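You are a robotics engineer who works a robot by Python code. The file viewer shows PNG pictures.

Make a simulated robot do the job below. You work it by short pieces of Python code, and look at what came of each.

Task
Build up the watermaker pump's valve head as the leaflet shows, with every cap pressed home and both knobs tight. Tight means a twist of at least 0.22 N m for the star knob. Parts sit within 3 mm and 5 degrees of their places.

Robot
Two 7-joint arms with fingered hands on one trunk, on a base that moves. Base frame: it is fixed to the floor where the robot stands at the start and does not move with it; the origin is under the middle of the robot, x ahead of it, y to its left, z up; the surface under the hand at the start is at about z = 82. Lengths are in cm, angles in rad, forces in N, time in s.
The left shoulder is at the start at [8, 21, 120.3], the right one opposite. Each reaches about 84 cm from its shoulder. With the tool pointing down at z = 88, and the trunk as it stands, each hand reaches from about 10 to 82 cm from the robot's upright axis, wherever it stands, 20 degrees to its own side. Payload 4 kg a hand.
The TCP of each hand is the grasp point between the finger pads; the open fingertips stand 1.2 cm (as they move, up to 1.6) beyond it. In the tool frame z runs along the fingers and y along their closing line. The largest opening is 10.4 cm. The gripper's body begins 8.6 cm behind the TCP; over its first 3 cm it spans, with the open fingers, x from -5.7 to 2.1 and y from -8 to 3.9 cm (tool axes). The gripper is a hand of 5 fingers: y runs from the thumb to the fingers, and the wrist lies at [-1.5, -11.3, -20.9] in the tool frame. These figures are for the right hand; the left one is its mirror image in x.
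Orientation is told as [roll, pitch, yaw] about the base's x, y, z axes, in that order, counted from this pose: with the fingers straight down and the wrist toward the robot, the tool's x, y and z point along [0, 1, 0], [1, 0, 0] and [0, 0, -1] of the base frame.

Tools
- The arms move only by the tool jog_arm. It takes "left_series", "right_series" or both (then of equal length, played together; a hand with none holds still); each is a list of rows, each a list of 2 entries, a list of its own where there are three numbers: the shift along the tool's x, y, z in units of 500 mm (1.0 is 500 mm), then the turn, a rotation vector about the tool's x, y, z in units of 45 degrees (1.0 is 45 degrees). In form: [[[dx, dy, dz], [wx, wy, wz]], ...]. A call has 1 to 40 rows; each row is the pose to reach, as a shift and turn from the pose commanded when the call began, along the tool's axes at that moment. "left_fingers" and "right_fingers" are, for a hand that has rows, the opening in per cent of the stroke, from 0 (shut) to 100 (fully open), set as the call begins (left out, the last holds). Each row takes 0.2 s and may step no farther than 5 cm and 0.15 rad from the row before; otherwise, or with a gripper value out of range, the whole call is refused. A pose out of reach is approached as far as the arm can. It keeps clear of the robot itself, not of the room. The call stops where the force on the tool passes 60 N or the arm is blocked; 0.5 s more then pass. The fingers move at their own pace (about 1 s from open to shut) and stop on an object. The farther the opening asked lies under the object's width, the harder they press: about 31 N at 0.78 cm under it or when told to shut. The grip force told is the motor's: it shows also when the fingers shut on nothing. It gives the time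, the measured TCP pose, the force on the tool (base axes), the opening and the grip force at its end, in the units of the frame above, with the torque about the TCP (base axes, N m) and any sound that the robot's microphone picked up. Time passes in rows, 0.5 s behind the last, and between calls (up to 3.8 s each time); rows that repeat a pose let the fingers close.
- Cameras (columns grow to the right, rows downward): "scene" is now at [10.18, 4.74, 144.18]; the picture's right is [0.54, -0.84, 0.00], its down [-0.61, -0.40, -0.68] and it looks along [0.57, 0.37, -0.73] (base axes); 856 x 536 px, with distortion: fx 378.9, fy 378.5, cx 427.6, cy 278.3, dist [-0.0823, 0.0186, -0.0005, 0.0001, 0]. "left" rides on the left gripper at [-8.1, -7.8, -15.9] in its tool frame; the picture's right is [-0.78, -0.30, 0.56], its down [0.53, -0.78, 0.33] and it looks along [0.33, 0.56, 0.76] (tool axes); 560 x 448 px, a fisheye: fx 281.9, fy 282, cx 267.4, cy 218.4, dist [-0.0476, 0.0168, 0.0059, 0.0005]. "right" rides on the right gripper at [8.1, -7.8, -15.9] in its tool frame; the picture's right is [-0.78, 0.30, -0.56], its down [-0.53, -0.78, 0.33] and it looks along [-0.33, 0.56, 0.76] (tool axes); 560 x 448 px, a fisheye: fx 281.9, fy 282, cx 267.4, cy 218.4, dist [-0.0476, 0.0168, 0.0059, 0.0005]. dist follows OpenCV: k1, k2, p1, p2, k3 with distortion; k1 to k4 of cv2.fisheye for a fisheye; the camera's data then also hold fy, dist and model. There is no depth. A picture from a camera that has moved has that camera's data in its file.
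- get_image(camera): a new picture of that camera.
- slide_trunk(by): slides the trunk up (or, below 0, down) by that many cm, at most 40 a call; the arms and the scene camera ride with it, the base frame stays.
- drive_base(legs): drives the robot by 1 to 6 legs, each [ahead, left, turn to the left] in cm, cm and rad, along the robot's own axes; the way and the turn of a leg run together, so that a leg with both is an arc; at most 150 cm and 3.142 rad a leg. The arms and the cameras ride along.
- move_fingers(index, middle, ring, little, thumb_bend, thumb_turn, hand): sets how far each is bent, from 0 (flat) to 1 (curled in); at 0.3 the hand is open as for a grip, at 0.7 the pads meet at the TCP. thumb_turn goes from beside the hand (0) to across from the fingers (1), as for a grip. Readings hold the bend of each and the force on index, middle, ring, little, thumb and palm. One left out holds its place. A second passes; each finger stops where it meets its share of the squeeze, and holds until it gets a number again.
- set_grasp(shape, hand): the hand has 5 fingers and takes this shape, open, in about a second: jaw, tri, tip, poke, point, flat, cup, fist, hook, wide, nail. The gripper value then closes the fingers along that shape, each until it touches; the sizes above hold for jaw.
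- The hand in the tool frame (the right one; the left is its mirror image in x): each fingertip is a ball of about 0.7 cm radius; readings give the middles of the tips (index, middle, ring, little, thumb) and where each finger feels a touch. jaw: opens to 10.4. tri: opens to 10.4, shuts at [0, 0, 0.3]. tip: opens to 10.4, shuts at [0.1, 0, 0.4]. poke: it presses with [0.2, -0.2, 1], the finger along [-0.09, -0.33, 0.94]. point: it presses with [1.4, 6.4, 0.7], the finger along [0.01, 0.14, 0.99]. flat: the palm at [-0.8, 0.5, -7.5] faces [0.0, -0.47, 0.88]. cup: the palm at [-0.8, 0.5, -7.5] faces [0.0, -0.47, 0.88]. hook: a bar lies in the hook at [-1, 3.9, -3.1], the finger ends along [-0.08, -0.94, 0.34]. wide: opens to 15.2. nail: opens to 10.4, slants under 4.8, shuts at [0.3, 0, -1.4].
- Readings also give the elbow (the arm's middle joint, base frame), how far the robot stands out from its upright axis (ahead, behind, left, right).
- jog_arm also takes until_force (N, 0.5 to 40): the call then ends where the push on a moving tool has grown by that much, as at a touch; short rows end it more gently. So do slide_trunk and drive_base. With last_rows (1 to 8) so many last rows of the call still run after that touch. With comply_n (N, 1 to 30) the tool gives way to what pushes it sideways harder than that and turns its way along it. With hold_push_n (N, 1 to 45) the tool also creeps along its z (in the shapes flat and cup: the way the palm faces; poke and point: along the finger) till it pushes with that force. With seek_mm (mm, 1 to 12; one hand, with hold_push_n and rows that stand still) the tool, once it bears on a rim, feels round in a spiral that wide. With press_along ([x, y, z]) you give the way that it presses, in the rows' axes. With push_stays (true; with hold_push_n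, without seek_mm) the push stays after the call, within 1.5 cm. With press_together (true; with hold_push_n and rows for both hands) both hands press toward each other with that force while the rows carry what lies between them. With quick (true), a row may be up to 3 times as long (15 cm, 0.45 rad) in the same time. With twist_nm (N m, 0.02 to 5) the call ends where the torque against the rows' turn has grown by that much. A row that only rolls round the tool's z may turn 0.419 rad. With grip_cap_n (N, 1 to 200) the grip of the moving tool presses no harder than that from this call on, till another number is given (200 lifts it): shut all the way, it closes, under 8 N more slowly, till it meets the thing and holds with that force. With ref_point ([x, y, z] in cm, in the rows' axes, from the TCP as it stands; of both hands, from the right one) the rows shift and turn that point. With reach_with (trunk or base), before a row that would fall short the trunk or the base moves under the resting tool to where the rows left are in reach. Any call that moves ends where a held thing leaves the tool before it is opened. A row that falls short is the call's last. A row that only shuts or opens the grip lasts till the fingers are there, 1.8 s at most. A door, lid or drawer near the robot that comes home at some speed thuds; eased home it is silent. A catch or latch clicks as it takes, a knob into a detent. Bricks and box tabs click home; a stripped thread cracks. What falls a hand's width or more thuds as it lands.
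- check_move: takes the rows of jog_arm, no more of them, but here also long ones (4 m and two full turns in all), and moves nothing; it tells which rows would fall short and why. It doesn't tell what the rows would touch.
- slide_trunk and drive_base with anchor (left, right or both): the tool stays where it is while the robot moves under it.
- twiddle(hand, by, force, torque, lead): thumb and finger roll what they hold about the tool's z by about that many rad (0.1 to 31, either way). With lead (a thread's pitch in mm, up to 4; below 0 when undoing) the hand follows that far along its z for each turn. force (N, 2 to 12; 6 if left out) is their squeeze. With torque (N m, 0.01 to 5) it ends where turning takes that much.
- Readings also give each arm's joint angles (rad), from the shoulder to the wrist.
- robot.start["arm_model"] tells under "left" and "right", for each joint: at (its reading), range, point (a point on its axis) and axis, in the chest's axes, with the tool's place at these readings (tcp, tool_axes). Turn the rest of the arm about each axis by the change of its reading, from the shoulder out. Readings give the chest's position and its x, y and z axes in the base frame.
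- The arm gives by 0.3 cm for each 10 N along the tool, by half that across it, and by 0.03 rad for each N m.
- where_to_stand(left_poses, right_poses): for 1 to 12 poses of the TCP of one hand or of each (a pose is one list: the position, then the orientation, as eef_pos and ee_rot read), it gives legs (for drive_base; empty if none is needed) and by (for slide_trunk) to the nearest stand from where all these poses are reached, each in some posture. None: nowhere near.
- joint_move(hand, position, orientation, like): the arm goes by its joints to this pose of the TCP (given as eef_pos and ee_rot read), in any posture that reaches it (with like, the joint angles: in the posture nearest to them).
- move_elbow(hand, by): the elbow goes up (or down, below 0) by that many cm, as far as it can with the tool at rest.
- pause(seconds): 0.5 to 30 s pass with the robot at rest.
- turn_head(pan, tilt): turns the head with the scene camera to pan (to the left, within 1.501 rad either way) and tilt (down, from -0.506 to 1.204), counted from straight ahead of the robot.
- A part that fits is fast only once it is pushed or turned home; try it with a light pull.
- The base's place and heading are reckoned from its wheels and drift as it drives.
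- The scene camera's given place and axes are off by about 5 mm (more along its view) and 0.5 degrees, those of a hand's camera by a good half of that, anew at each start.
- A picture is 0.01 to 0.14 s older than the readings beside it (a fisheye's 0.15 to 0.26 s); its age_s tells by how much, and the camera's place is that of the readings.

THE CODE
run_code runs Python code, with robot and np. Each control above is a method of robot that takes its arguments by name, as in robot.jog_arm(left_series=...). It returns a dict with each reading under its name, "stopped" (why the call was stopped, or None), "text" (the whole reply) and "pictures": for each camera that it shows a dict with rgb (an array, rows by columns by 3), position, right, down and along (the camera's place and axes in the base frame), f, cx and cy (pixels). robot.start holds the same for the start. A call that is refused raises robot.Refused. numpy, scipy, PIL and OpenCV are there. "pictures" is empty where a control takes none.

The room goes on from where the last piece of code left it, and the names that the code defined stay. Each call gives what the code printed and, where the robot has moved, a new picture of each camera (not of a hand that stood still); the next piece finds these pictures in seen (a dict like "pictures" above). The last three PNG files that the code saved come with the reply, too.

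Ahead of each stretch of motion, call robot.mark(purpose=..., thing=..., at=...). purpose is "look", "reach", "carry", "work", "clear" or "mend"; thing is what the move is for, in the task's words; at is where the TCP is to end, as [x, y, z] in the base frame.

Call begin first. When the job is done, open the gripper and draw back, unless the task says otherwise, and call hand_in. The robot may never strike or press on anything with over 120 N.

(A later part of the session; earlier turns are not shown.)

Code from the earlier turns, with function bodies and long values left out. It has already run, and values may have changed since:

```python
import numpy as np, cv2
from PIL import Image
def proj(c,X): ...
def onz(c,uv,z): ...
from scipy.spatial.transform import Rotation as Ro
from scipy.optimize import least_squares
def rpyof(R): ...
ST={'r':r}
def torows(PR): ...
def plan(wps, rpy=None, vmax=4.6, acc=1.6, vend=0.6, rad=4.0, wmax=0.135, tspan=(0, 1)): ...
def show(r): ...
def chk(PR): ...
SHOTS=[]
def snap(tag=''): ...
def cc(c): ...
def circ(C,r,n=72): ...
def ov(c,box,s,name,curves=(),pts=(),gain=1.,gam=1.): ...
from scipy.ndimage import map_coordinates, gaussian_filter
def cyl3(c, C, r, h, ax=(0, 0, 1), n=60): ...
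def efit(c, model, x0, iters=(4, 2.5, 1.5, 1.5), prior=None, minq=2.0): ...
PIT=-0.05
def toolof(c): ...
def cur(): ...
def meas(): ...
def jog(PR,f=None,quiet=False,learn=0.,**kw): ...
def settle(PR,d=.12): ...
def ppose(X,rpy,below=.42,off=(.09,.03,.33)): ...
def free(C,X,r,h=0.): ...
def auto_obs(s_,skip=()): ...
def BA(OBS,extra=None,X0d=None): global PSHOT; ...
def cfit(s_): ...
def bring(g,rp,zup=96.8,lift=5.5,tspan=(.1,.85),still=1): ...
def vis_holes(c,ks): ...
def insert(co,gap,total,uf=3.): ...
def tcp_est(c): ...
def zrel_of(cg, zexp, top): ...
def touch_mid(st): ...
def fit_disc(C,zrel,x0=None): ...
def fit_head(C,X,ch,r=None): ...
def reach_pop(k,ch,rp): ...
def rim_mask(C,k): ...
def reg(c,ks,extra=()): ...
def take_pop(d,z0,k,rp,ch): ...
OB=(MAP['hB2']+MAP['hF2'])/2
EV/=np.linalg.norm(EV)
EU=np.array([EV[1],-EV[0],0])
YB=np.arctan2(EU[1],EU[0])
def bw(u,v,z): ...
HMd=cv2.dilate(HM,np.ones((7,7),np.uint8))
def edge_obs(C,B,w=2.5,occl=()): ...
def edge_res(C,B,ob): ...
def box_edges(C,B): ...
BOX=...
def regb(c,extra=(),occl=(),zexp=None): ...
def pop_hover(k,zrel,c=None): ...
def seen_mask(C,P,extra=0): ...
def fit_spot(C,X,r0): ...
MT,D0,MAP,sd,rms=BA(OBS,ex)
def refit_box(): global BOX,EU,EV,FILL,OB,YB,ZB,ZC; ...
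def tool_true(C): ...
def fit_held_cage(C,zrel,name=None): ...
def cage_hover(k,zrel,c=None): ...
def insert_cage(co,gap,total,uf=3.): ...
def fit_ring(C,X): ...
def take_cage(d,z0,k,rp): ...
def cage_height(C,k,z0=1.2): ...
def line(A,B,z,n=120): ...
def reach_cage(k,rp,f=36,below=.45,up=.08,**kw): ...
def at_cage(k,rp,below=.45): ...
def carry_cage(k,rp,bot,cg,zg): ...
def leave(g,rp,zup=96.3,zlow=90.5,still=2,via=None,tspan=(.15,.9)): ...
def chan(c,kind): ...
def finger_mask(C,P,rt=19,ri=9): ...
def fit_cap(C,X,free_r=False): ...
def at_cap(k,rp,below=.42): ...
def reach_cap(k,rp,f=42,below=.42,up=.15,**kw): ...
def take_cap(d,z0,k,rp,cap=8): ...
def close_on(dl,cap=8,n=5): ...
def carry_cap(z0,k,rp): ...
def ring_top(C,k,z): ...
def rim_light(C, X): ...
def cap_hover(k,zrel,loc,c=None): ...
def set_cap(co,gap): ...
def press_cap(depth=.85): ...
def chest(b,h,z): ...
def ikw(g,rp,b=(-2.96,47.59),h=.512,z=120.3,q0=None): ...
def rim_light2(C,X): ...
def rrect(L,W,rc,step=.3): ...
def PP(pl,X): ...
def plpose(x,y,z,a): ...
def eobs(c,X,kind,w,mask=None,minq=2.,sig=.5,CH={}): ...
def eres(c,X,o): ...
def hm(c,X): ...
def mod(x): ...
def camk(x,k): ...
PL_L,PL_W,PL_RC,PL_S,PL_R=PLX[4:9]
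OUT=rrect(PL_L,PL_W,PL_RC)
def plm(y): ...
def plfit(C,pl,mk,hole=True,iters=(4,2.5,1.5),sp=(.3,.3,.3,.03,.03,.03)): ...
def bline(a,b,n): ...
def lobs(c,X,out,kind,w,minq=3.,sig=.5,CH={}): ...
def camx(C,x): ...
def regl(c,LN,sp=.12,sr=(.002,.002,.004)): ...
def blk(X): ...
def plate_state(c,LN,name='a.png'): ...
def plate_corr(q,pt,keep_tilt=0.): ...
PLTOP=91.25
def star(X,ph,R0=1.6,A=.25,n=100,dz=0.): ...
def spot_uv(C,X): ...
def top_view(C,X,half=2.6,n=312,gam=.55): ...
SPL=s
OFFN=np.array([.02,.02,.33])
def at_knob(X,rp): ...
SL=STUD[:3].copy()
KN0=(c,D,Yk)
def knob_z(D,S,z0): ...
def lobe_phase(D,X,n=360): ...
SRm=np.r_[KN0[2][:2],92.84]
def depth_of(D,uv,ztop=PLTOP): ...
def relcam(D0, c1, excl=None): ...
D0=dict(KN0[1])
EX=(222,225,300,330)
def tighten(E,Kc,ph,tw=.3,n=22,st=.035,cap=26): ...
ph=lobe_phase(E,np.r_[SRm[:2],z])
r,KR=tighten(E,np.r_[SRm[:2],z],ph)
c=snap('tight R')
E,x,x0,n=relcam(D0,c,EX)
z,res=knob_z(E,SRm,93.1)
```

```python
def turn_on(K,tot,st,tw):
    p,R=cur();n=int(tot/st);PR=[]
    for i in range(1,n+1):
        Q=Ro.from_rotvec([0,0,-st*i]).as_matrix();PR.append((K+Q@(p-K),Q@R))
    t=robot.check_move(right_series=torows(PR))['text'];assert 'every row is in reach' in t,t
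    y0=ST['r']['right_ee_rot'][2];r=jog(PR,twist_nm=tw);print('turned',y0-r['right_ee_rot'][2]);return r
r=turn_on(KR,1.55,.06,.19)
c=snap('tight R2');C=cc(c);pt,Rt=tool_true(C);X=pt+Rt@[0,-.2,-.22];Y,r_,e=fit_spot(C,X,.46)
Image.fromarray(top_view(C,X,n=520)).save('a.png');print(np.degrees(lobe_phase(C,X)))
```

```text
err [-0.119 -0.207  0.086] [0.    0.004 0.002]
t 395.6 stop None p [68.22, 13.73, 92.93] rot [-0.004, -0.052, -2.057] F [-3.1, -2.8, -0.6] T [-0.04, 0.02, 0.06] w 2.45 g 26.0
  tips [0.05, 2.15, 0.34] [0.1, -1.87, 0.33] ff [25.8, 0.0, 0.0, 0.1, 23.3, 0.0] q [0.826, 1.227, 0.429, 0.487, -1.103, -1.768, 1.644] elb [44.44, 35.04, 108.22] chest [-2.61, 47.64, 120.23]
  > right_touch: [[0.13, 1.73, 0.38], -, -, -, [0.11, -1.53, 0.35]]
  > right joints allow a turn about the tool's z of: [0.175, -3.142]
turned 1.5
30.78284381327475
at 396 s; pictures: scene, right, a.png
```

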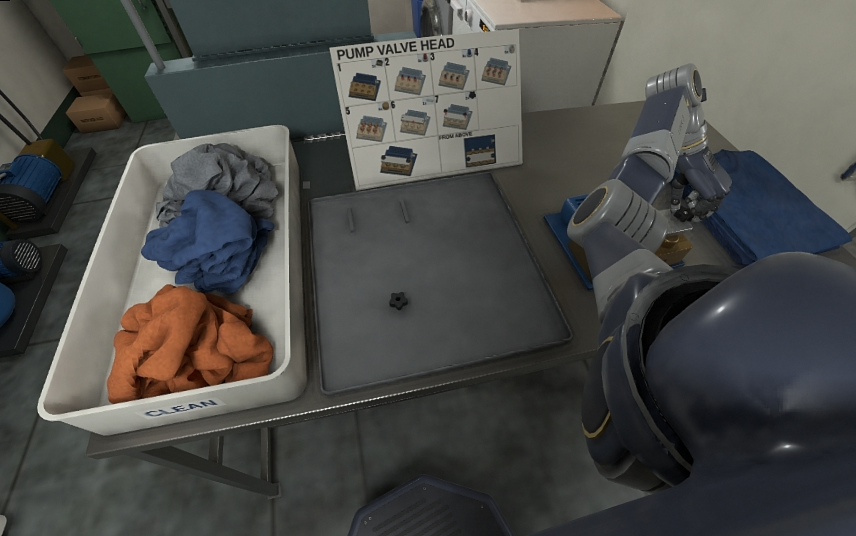

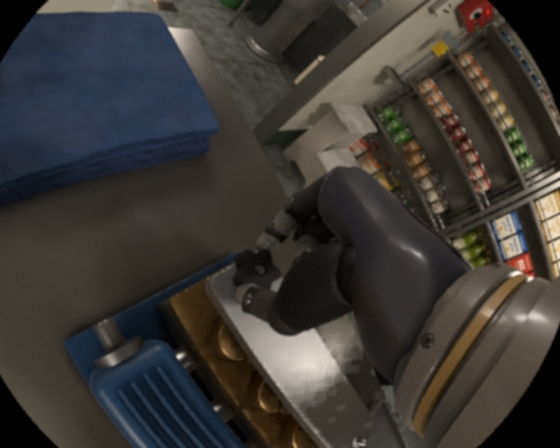

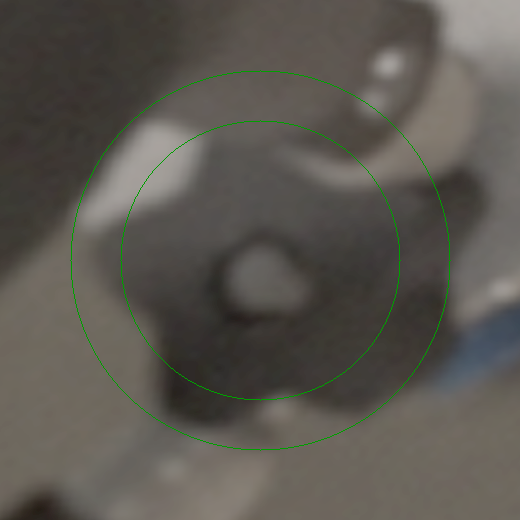

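```python
LN4=[(bline((BOX[1],4),(BOX[1],-10.2),40),EU),(bline((2.9,BOX[2]),(4.9,BOX[2]),8),-EV)]
D4,x,e=regl(c,LN4,sp=.15);print(x,e,tool_true(D4)[0])
pl=(bw(.03,0,PLTOP),Ro.from_rotvec([0,0,YB-np.pi/2]).as_matrix())
ov(D4,(150,230,400,448),5.5,'a.png',curves=[PP(pl,OUT),PP(pl,OUT-[0,0,1.1])[50:130:2],cyl3(D4,SL,.385,1.6),circ(np.r_[SRm[:2],93.1],.46,20),circ(np.r_[SRm[:2],PLTOP],.9,30)]+[l for l,_ in LN4],gam=.6)
ov(D4,(215,235,300,310),14,'b.png',gam=.5);
s=robot.get_image(camera='scene')['pictures']['scene'];ov(s,(640,170,740,260),10,'c.png',gam=.6);
```

```text
[-0.27   0.048  0.023  0.001  0.001  0.009] [(40, 0.2), (8, 0.25)] [68.091 13.833 92.911]
at 396 s; pictures: a.png, b.png, c.png
```

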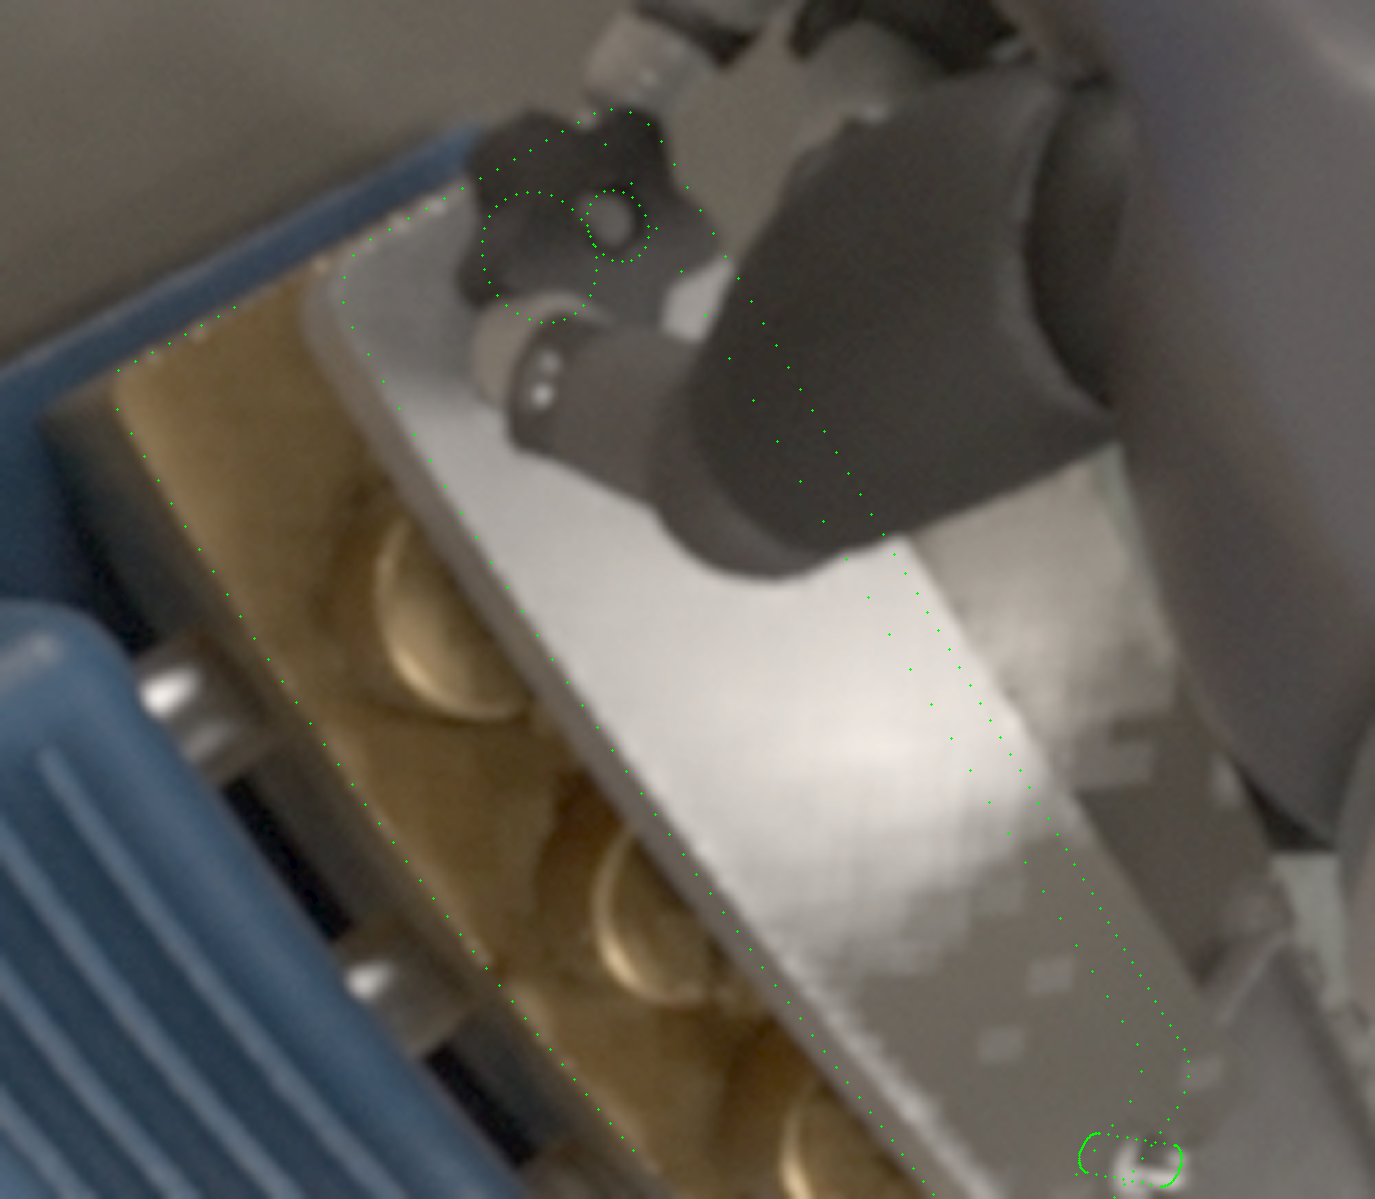

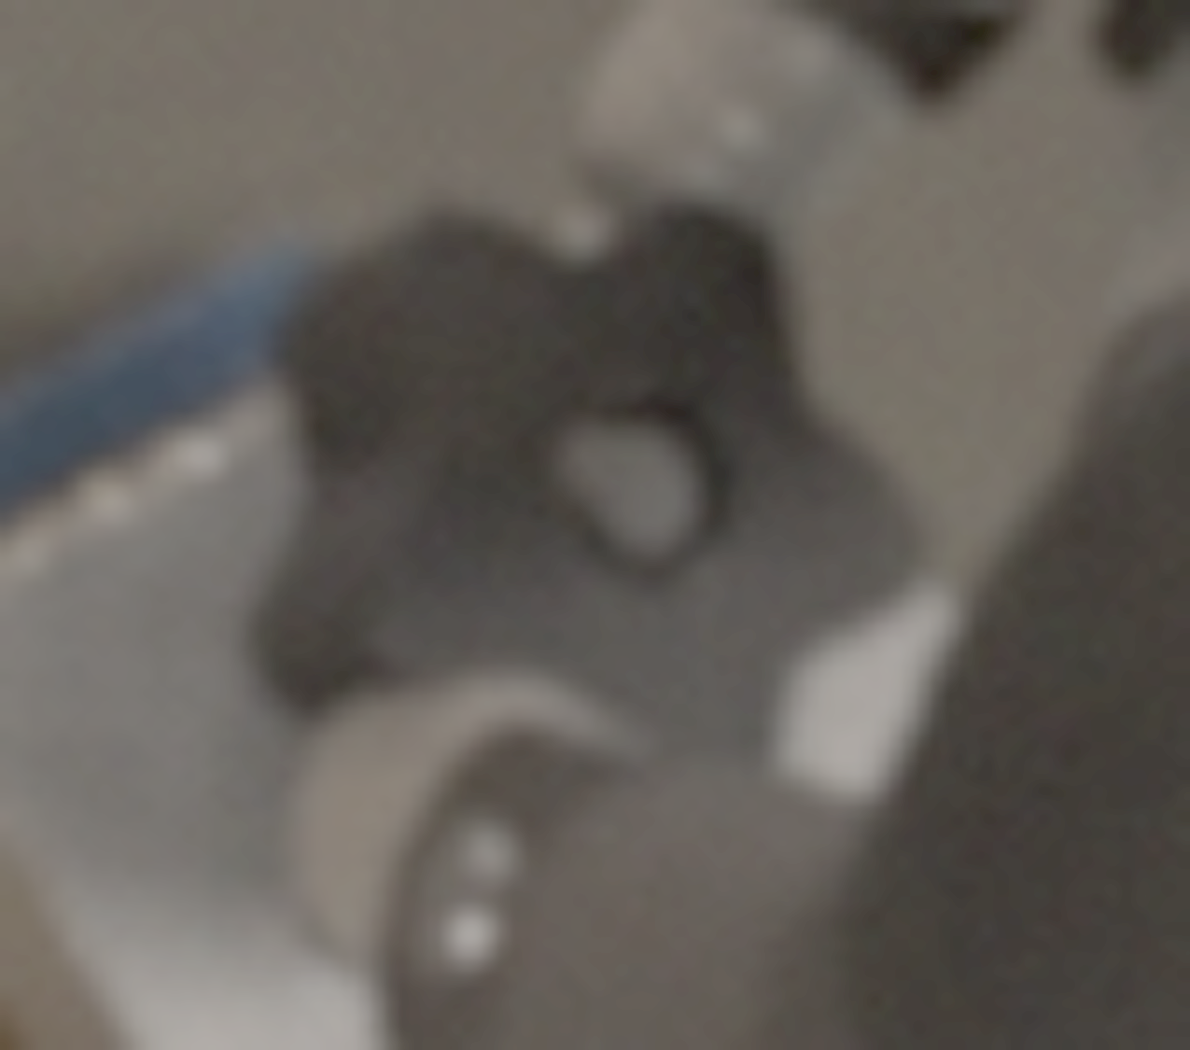

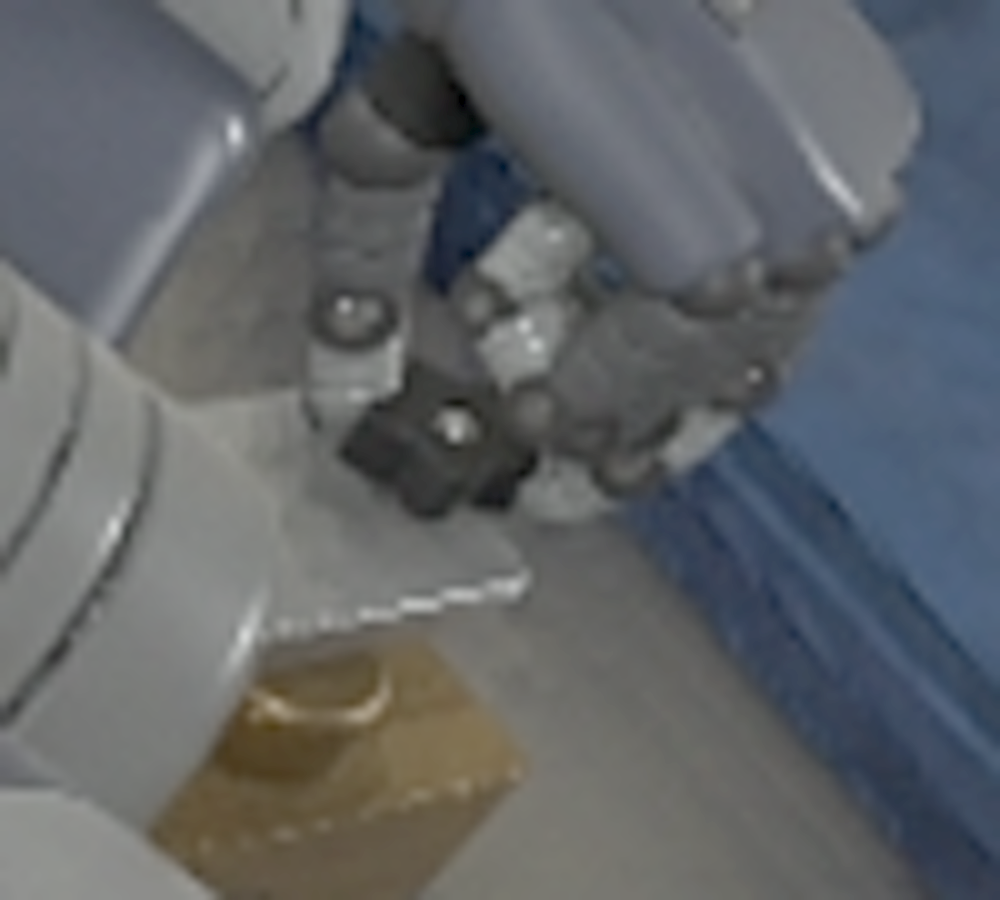

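```python
def plate_edge_u(c,LNs,vs,side=1):
    D,x,e=regl(c,LNs,sp=.15);X=bw(np.full(len(vs),.03+side*PL_W/2),vs,PLTOP);o=lobs(D,X,-EU*side,'rb',4,minq=2)
    P=np.array([onz(D,u_,PLTOP) for u_ in o[0]]);uu=(P[:,:2]-OB[:2])@EU[:2]-side*PL_W/2;ok=o[2]>0
    cu=blk(D['position']);k=np.polyfit(vs[ok],uu[ok],1);sl=(side*PL_W/2-cu[0])/(cu[2]-PLTOP)
    print(c['tag'],'n',ok.sum(),'cam',cu.round(1),'u at right',round(np.polyval(k,-9.4),3),'u at left',round(np.polyval(k,9.4),3),'lift of left end',round((np.polyval(k,9.4)-np.polyval(k,-9.4))/sl,2))
LN3b=[(bline((BOX[0],6.5),(BOX[0],-10.2),45),-EU),(bline((BOX[1],-6.9),(BOX[1],-10.2),12),EU),(bline((BOX[1],5),(BOX[1],-4.),24),EU),(bline((-4.9,BOX[2]),(-3.6,BOX[2]),5),-EV)]
for tag in('knob over R','knob on R','twiddled R','twiddled R2'):
    plate_edge_u([s_ for s_ in SHOTS if s_['tag']==tag][-1],LN3b,np.linspace(-8,6,40))
ims=[ov([s_ for s_ in SHOTS if s_['tag']==tag][-1],(0,160,250,350),3.2,None,gam=.7) for tag in('twiddled R','twiddled R2')]
Image.fromarray(np.hstack(ims)).save('a.png')
# present picture: tilt about the right caps' edge
def tp(y):
    Q=Ro.from_rotvec(EU*y[0]).as_matrix();P0=bw(0,-7.1,PLTOP-1.1);return (P0+Q@(pl[0]-P0)+EU*y[1]+EV*y[2],Q@pl[1])
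uv=proj(D4,PP(pl,OUT));mk=(uv[:,1]<444)&(((OUT[:,1]>2.8)&(uv[:,1]>300))|((OUT[:,1]<-2.8)&(uv[:,1]>333)&(uv[:,1]<372)))
y,*e=efit(D4,lambda y:[(PP(tp(y),OUT),'lum',mk)],[.02,0,0],prior=lambda y:y[1:]/.08*.3);print(y,e)
ov(D4,(200,280,400,448),6,'b.png',curves=[PP(tp(y),OUT),PP(tp(y),circ([-9.42,0,0],.48,20))],gam=.6);
```

```text
knob over R n 34 cam [ -5.    1.1 111.2] u at right 0.168 u at left -0.06 lift of left end -0.58
knob on R n 34 cam [ -5.1   1.3 109.1] u at right 0.078 u at left -0.039 lift of left end -0.26
twiddled R n 38 cam [ -5.1   1.2 108.9] u at right 0.14 u at left -0.055 lift of left end -0.43
twiddled R2 n 35 cam [ -5.1   1.2 108.5] u at right 0.06 u at left 0.051 lift of left end -0.02
[0.071 0.003 0.006] [0.09, 51]
at 396 s; pictures: a.png, b.png
```

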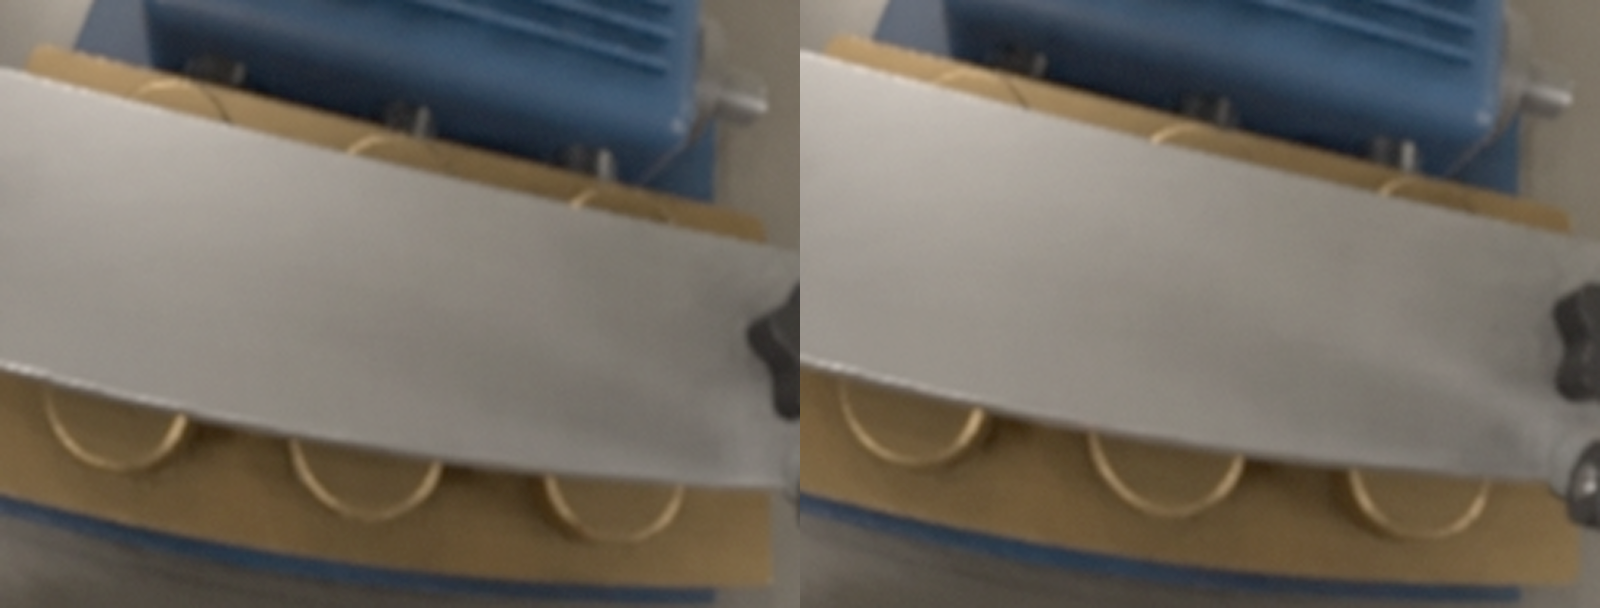

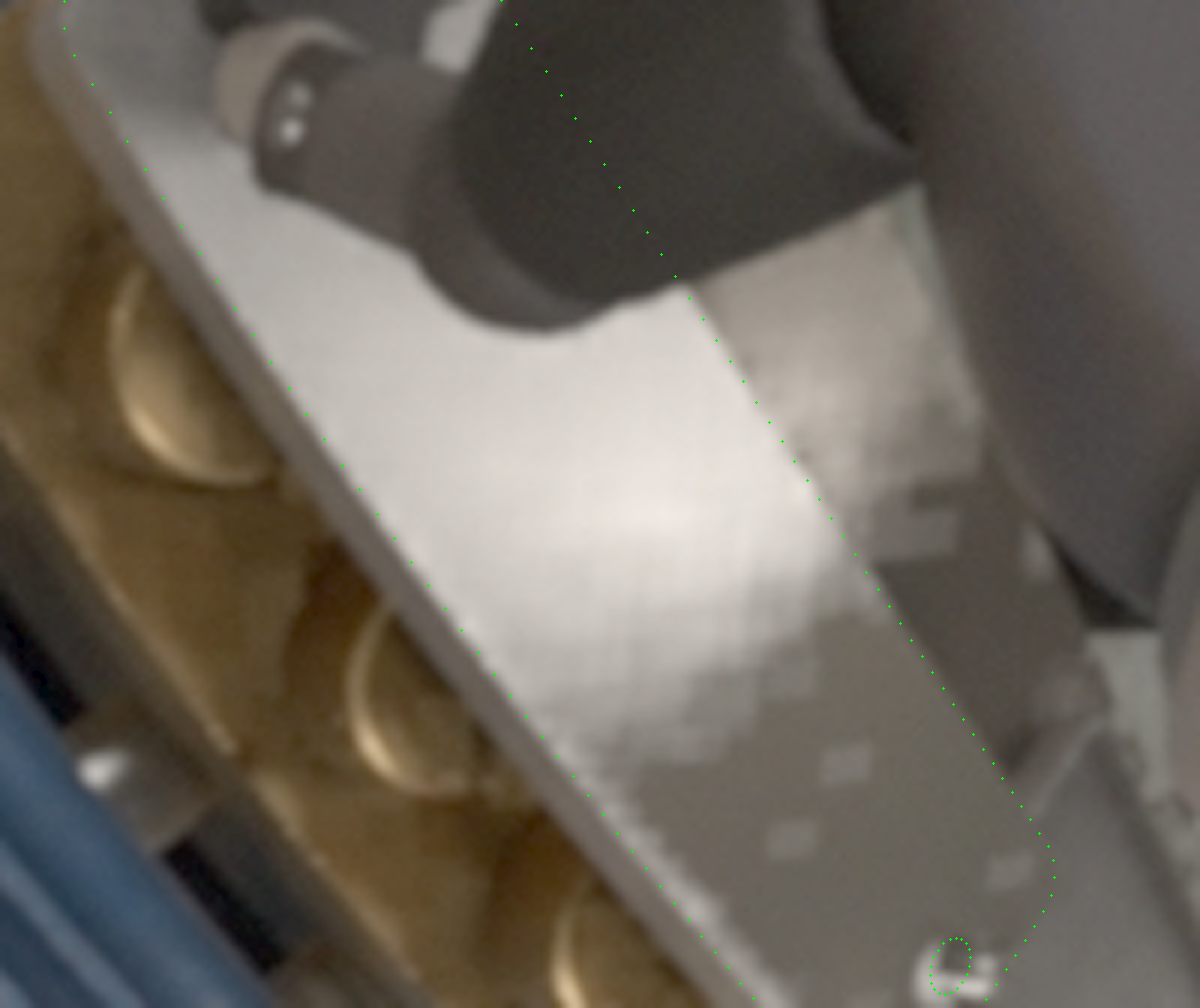

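```python
robot.mark(purpose='mend',thing='star knob',at=[68.2,13.9,92.95])
p,R=cur();K=KR+[-.06,-.08,0];PR=[];n=21;tot=2.85
for i in range(1,n+1):
    f_=i/n;Q=Ro.from_rotvec([0,0,tot*f_]).as_matrix();PR.append((K+Q@(p+[-.06,-.08,0]-K)+[0,0,.05*f_],Q@R))
PR+=[PR[-1]]*2
t=chk(PR);assert 'every row is in reach' in t
r=jog(PR);c=snap('backed R')
s=robot.get_image(camera='scene')['pictures']['scene']
Image.fromarray(np.vstack([ov(S_,(570,195,710,270),9,None,gam=.7) for S_ in(SPL,s)])).save('a.png')
```

```text
every row is in reach
right fingertips at the last pose, as now bent (base frame): [[69.9, 15.7, 92.7], [68.6, 13.1, 98.9], [69.7, 11.9, 99.4], [70.5, 10.9, 99.9], [67.1, 12.9, 92.6]]
err [-0.335  0.044  0.026] [0.001 0.004 0.002]
t 400.4 stop None p [68.19, 14.17, 92.92] rot [0.003, -0.048, 0.793] F [-9.6, 3.4, -0.3] T [-0.05, 0.07, -0.05] w 2.24 g 25.5
  tips [0.09, 1.54, 0.16] [0.38, -1.68, 0.21] ff [20.8, 0.0, 0.0, 0.0, 27.4, 0.1] q [1.237, 1.119, 0.377, 0.695, 0.358, -1.717, -1.426] elb [40.0, 24.59, 105.42] chest [-2.88, 47.8, 120.25]
  > left_mean force: [-0.03, 0.23, 0.03]
  > right_mean force: [-9.15, 2.49, -0.02]
  > right_touch: [[0.04, 1.16, 0.11], -, -, -, [0.16, -1.45, 0.15]]
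  > right joints allow a turn about the tool's z of: [3.142, -0.349]
at 400 s; pictures: scene, right, a.png
```

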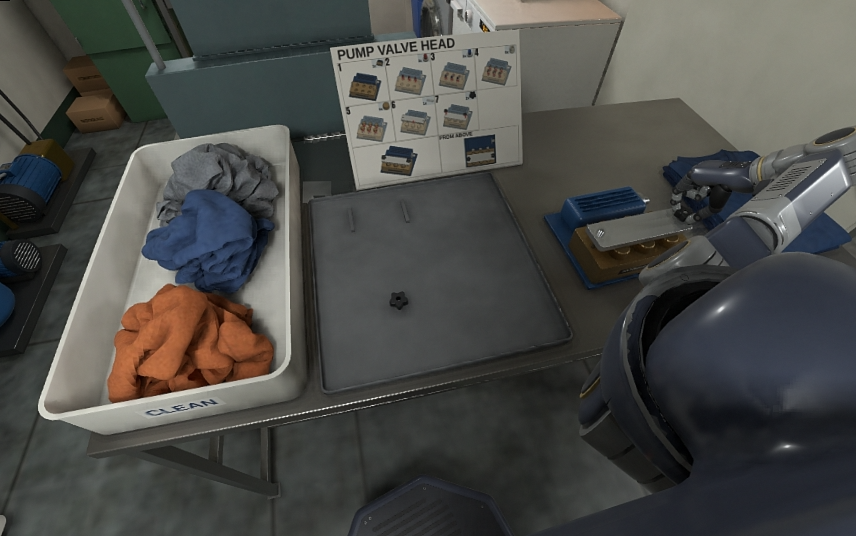

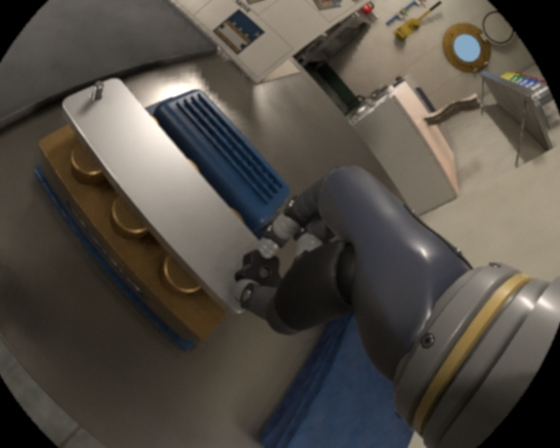

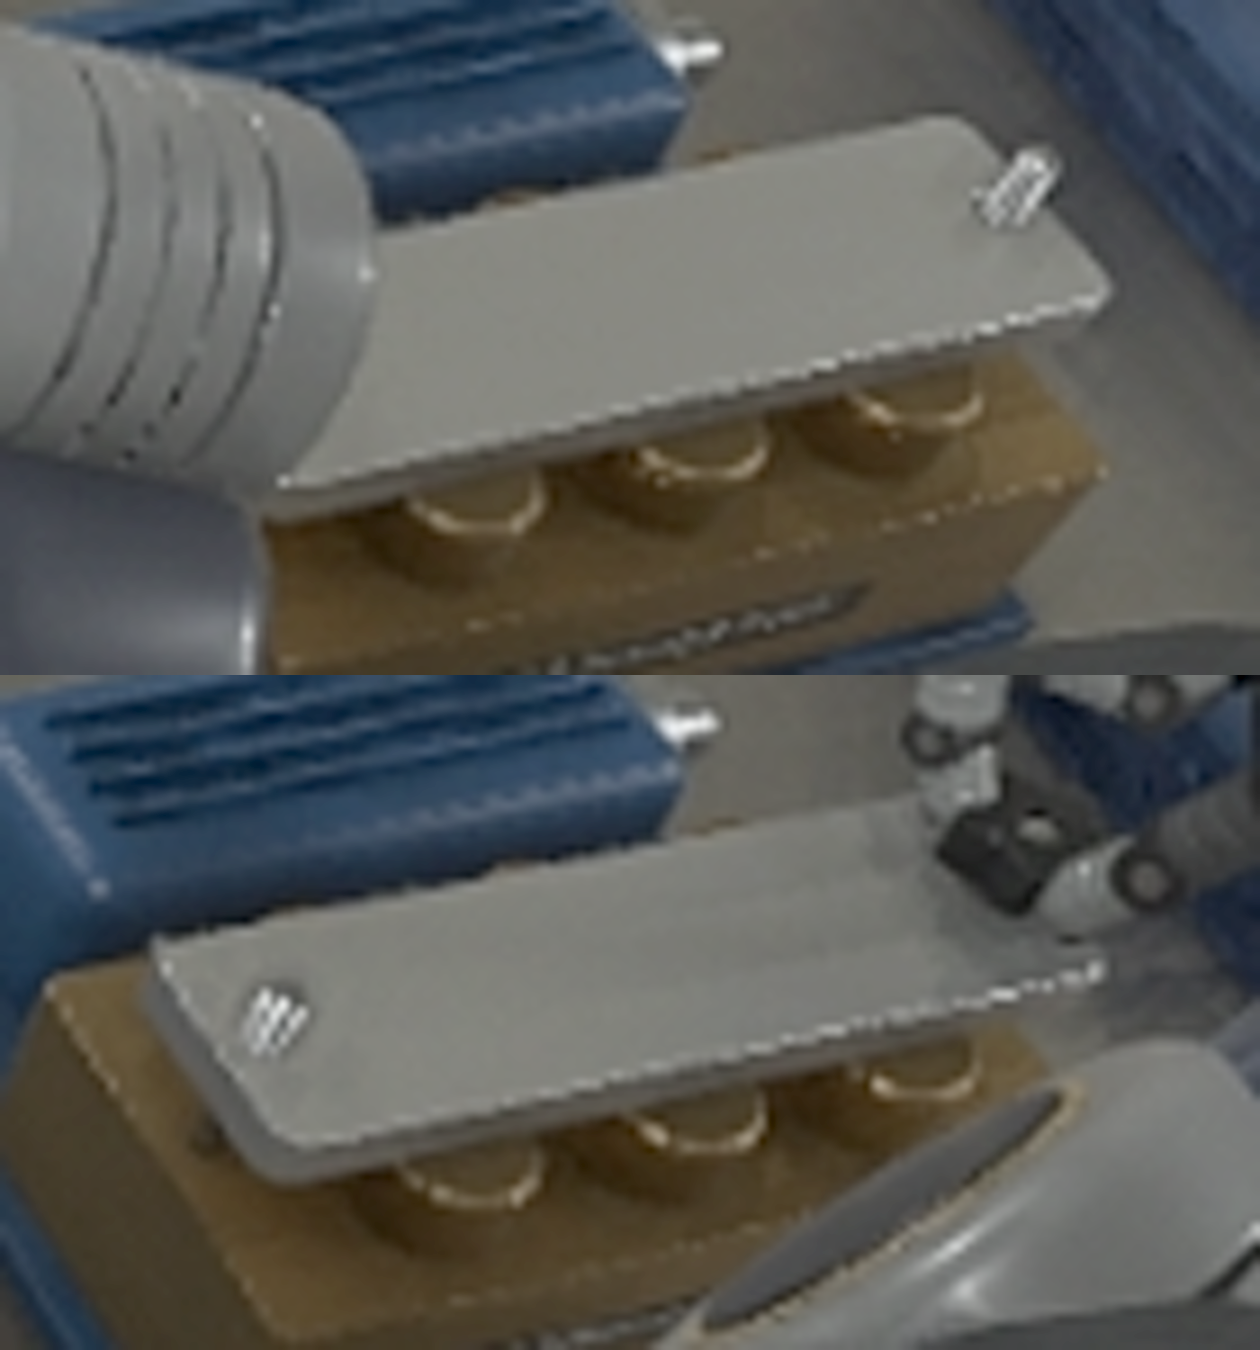

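```python
LN5=[(bline((BOX[0],10.),(BOX[0],-10.2),50),-EU),(bline((-4.9,BOX[2]),(-2.6,BOX[2]),8),-EV),(bline((-4.9,BOX[3]),(-2.6,BOX[3]),8),EV)]
D5,x,e=regl(c,LN5,sp=.15);pt,Rt=tool_true(D5);print(x,e,pt)
X=np.r_[SRm[:2],93.12];print('knob in tool',Rt.T@(X-pt),np.degrees(lobe_phase(D5,X)))
uv=proj(D5,PP(pl,OUT));mk=(uv[:,1]<245)
y,*e=efit(D5,lambda y:[(PP(tp(y),OUT),'lum',mk)],[.02,0,0],prior=lambda y:y[1:]/.08*.3);print(y,e)
ov(D5,(20,60,310,360),4,'a.png',curves=[PP(tp(y),OUT),cyl3(D5,SL,.385,1.6),circ(X,.46,20)]+[l for l,_ in LN5],gam=.6)
Image.fromarray(top_view(D5,X,n=520)).save('b.png')
```

```text
[-0.004 -0.058 -0.209 -0.001  0.    -0.006] [(50, 0.15), (8, 0.24), (8, 0.1)] [68.096 14.038 92.825]
knob in tool [-0.086 -0.092 -0.3  ] 19.845267451922908
[ 0.023  0.004 -0.049] [0.1, 102]
at 400 s; pictures: a.png, b.png
```

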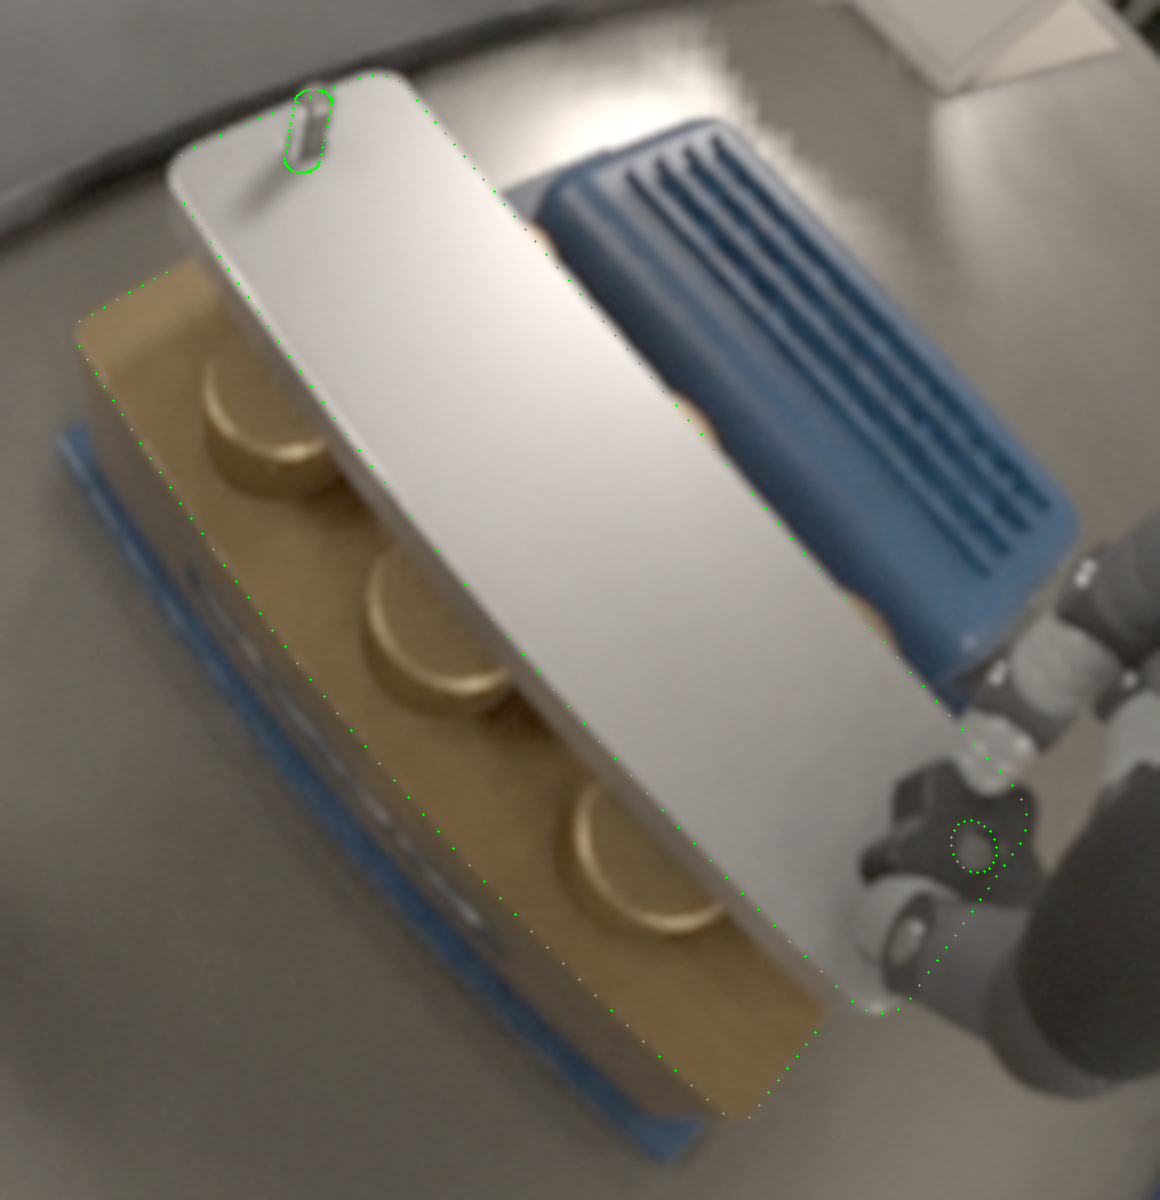

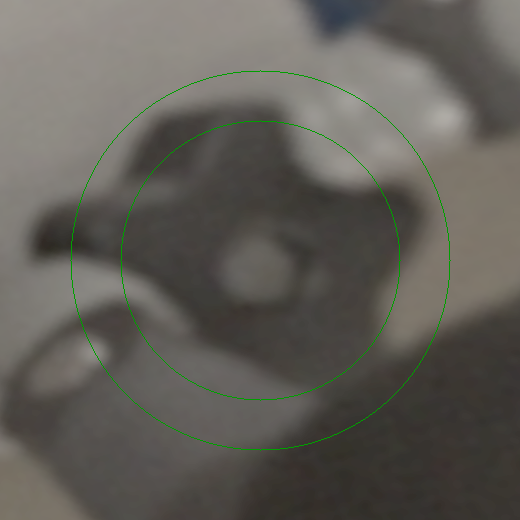

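```python
p,R=cur();r=jog([(p+[-.17,-.05,.05],R)]*2,f=33,grip_cap_n=26)
r=robot.twiddle(hand='right',by=-1.3,force=6);ST['r']=r;show(r)
c=snap('backed R2');D5,x,e=regl(c,LN5,sp=.15);pt,Rt=tool_true(D5);print(x,e,pt)
X=np.r_[SRm[:2],93.15];print('knob in tool',Rt.T@(X-pt),np.degrees(lobe_phase(D5,X)))
y,*e=efit(D5,lambda y:[(PP(tp(y),OUT),'lum',mk)],[.01,0,0],prior=lambda y:y[1:]/.08*.3);print(y,e)
Image.fromarray(top_view(D5,X,n=520)).save('b.png')
s=robot.get_image(camera='scene')['pictures']['scene']
Image.fromarray(np.vstack([ov(S_,(570,195,710,270),9,None,gam=.7) for S_ in(SPL,s)])).save('a.png')
```

```text
err [0.125 0.204 0.066] [ 0.    -0.002  0.004]
t 401.2 stop None p [68.48, 14.28, 93.01] rot [-0.002, -0.052, 0.795] F [-1.3, 0.8, -0.6] T [0.01, -0.01, 0.01] w 3.3 g 0.1
  tips [0.18, 1.87, 0.3] [0.46, -2.2, 0.15] ff [0.2, 0.0, 0.0, 0.0, 1.3, 0.0] q [1.239, 1.119, 0.379, 0.7, 0.363, -1.719, -1.429] elb [40.0, 24.59, 105.42] chest [-2.74, 47.84, 120.27]
  > right_touch: [-, -, -, -, [0.02, -1.87, 0.2]]
  > right joints allow a turn about the tool's z of: [3.142, -0.349]
t 414.0 stop None p [68.28, 14.15, 92.96] rot [0.003, -0.053, 0.791] F [-0.3, 0.9, 0.0] T [0.0, -0.02, 0.03] w 3.83 g 0.1
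  tips [-0.06, 2.36, 0.41] [0.14, -2.83, 0.29] ff [0.1, 0.0, 0.0, 0.0, 0.0, 0.0] q [1.241, 1.122, 0.379, 0.691, 0.361, -1.717, -1.428] elb [40.04, 24.64, 105.65] chest [-2.73, 47.81, 120.26]
  > left_mean force: [0.07, 0.02, 0.16]
  > right_mean force: [-0.07, 0.51, 0.13]
  > fingers rolled: -1.292
  > strokes: 5
[-0.066 -0.158  0.034  0.     0.    -0.004] [(50, 0.15), (8, 0.27), (8, 0.09)] [68.201 13.878 93.031]
knob in tool [ 0.101 -0.06  -0.122] 40.55379970492823
[ 0.007  0.016 -0.047] [0.1, 104]
at 414 s; pictures: scene, right, b.png, a.png
```

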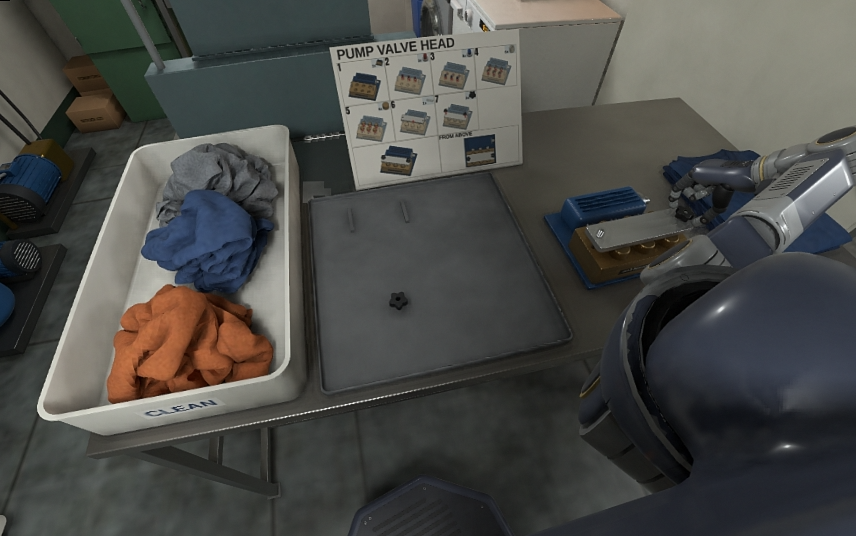

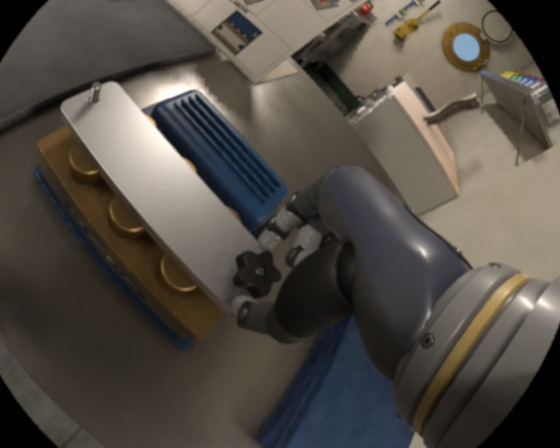

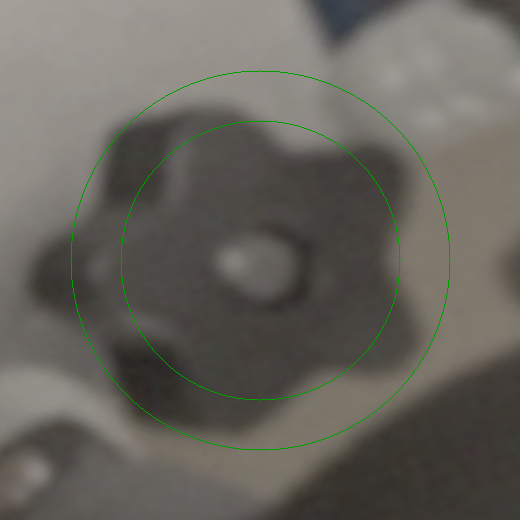

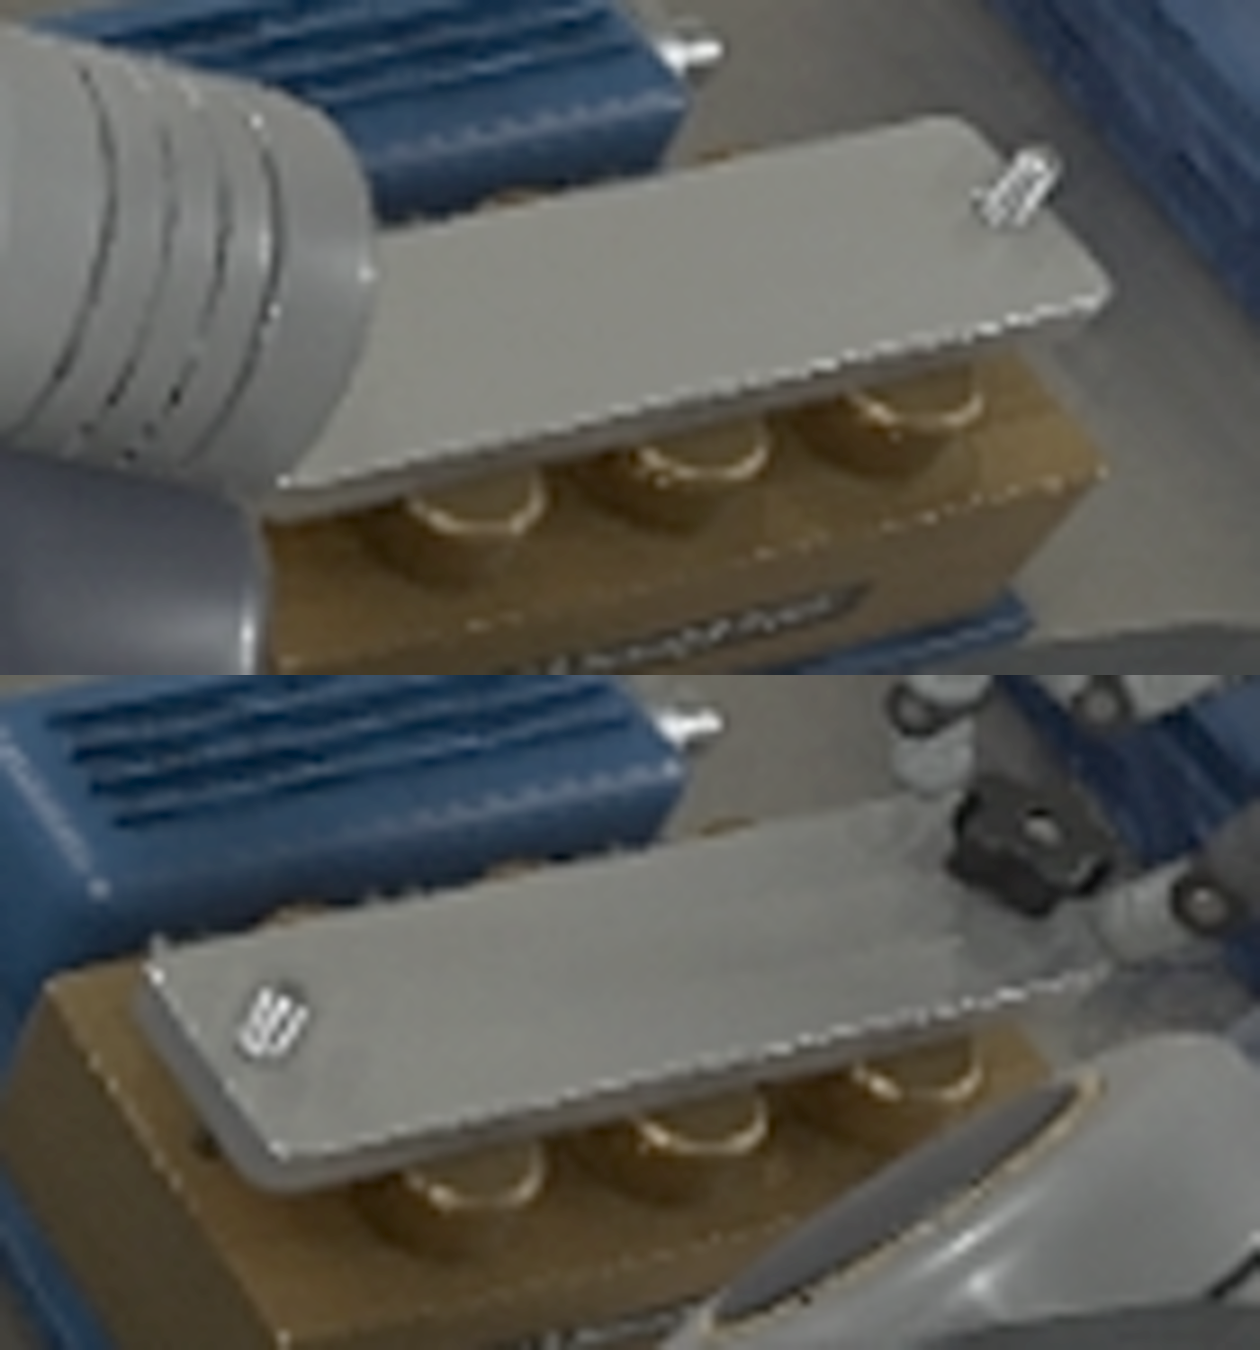

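```python
PH_R=np.radians(40.5)
rpK=[0,PIT,.39];X=MAP['knobL']+[0,.1,0];g=ppose(X,rpK,below=.52,off=OFFN)+[0,0,.12]
robot.mark(purpose='reach',thing='star knob',at=list(g))
p,R=cur();ST['pc']=(p+meas()[0])/2;p=ST['pc'].copy()
PR=[(p+[0,0,.4],R)]+settle(plan([[p[0],p[1],96.8],[55,37,96.8],[g[0],g[1],90.],g],rpK,rad=3,tspan=(.1,.85)));PR+=[PR[-1]]*2
t=chk(PR);assert 'every row is in reach' in t
r=jog(PR,f=43,learn=.15);Y,d,now=at_knob(X,rpK)
```

```text
every row is in reach
right fingertips at the last pose, as now bent (base frame): [[44.5, 65.5, 84.1], [42.3, 63.6, 88.9], [42.5, 62.0, 89.7], [42.7, 60.9, 90.4], [39.7, 63.6, 83.9]]
err [-0.074 -0.028  0.191] [ 0.    -0.003  0.002]
t 419.3 stop None p [42.29, 64.61, 84.41] rot [-0.001, -0.053, 0.392] F [0.9, 0.3, 0.2] T [0.03, -0.01, 0.01] w 4.48 g 0.0
  tips [0.06, 2.99, 0.39] [-0.08, -3.06, 0.32] ff [0.0, 0.0, 0.0, 0.1, 0.0, 0.0] q [-0.161, 0.042, -0.099, 1.97, -0.365, -1.414, 0.532] elb [16.8, 36.54, 90.14] chest [-2.86, 47.94, 120.16]
  > left_mean force: [0.18, -0.13, 0.27]
  > right_mean force: [0.0, -0.03, -0.09]
  > right joints allow a turn about the tool's z of: [1.047, -4.189]
[42.376 64.627 84.29 ] 0.4652786829488355 [0.11, 40] [42.268 64.62  84.379] move [ 0.082 -0.025 -0.28 ] tool [-0.055  0.052  0.283]
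at 419 s; pictures: scene, right, a.png, b.png
```

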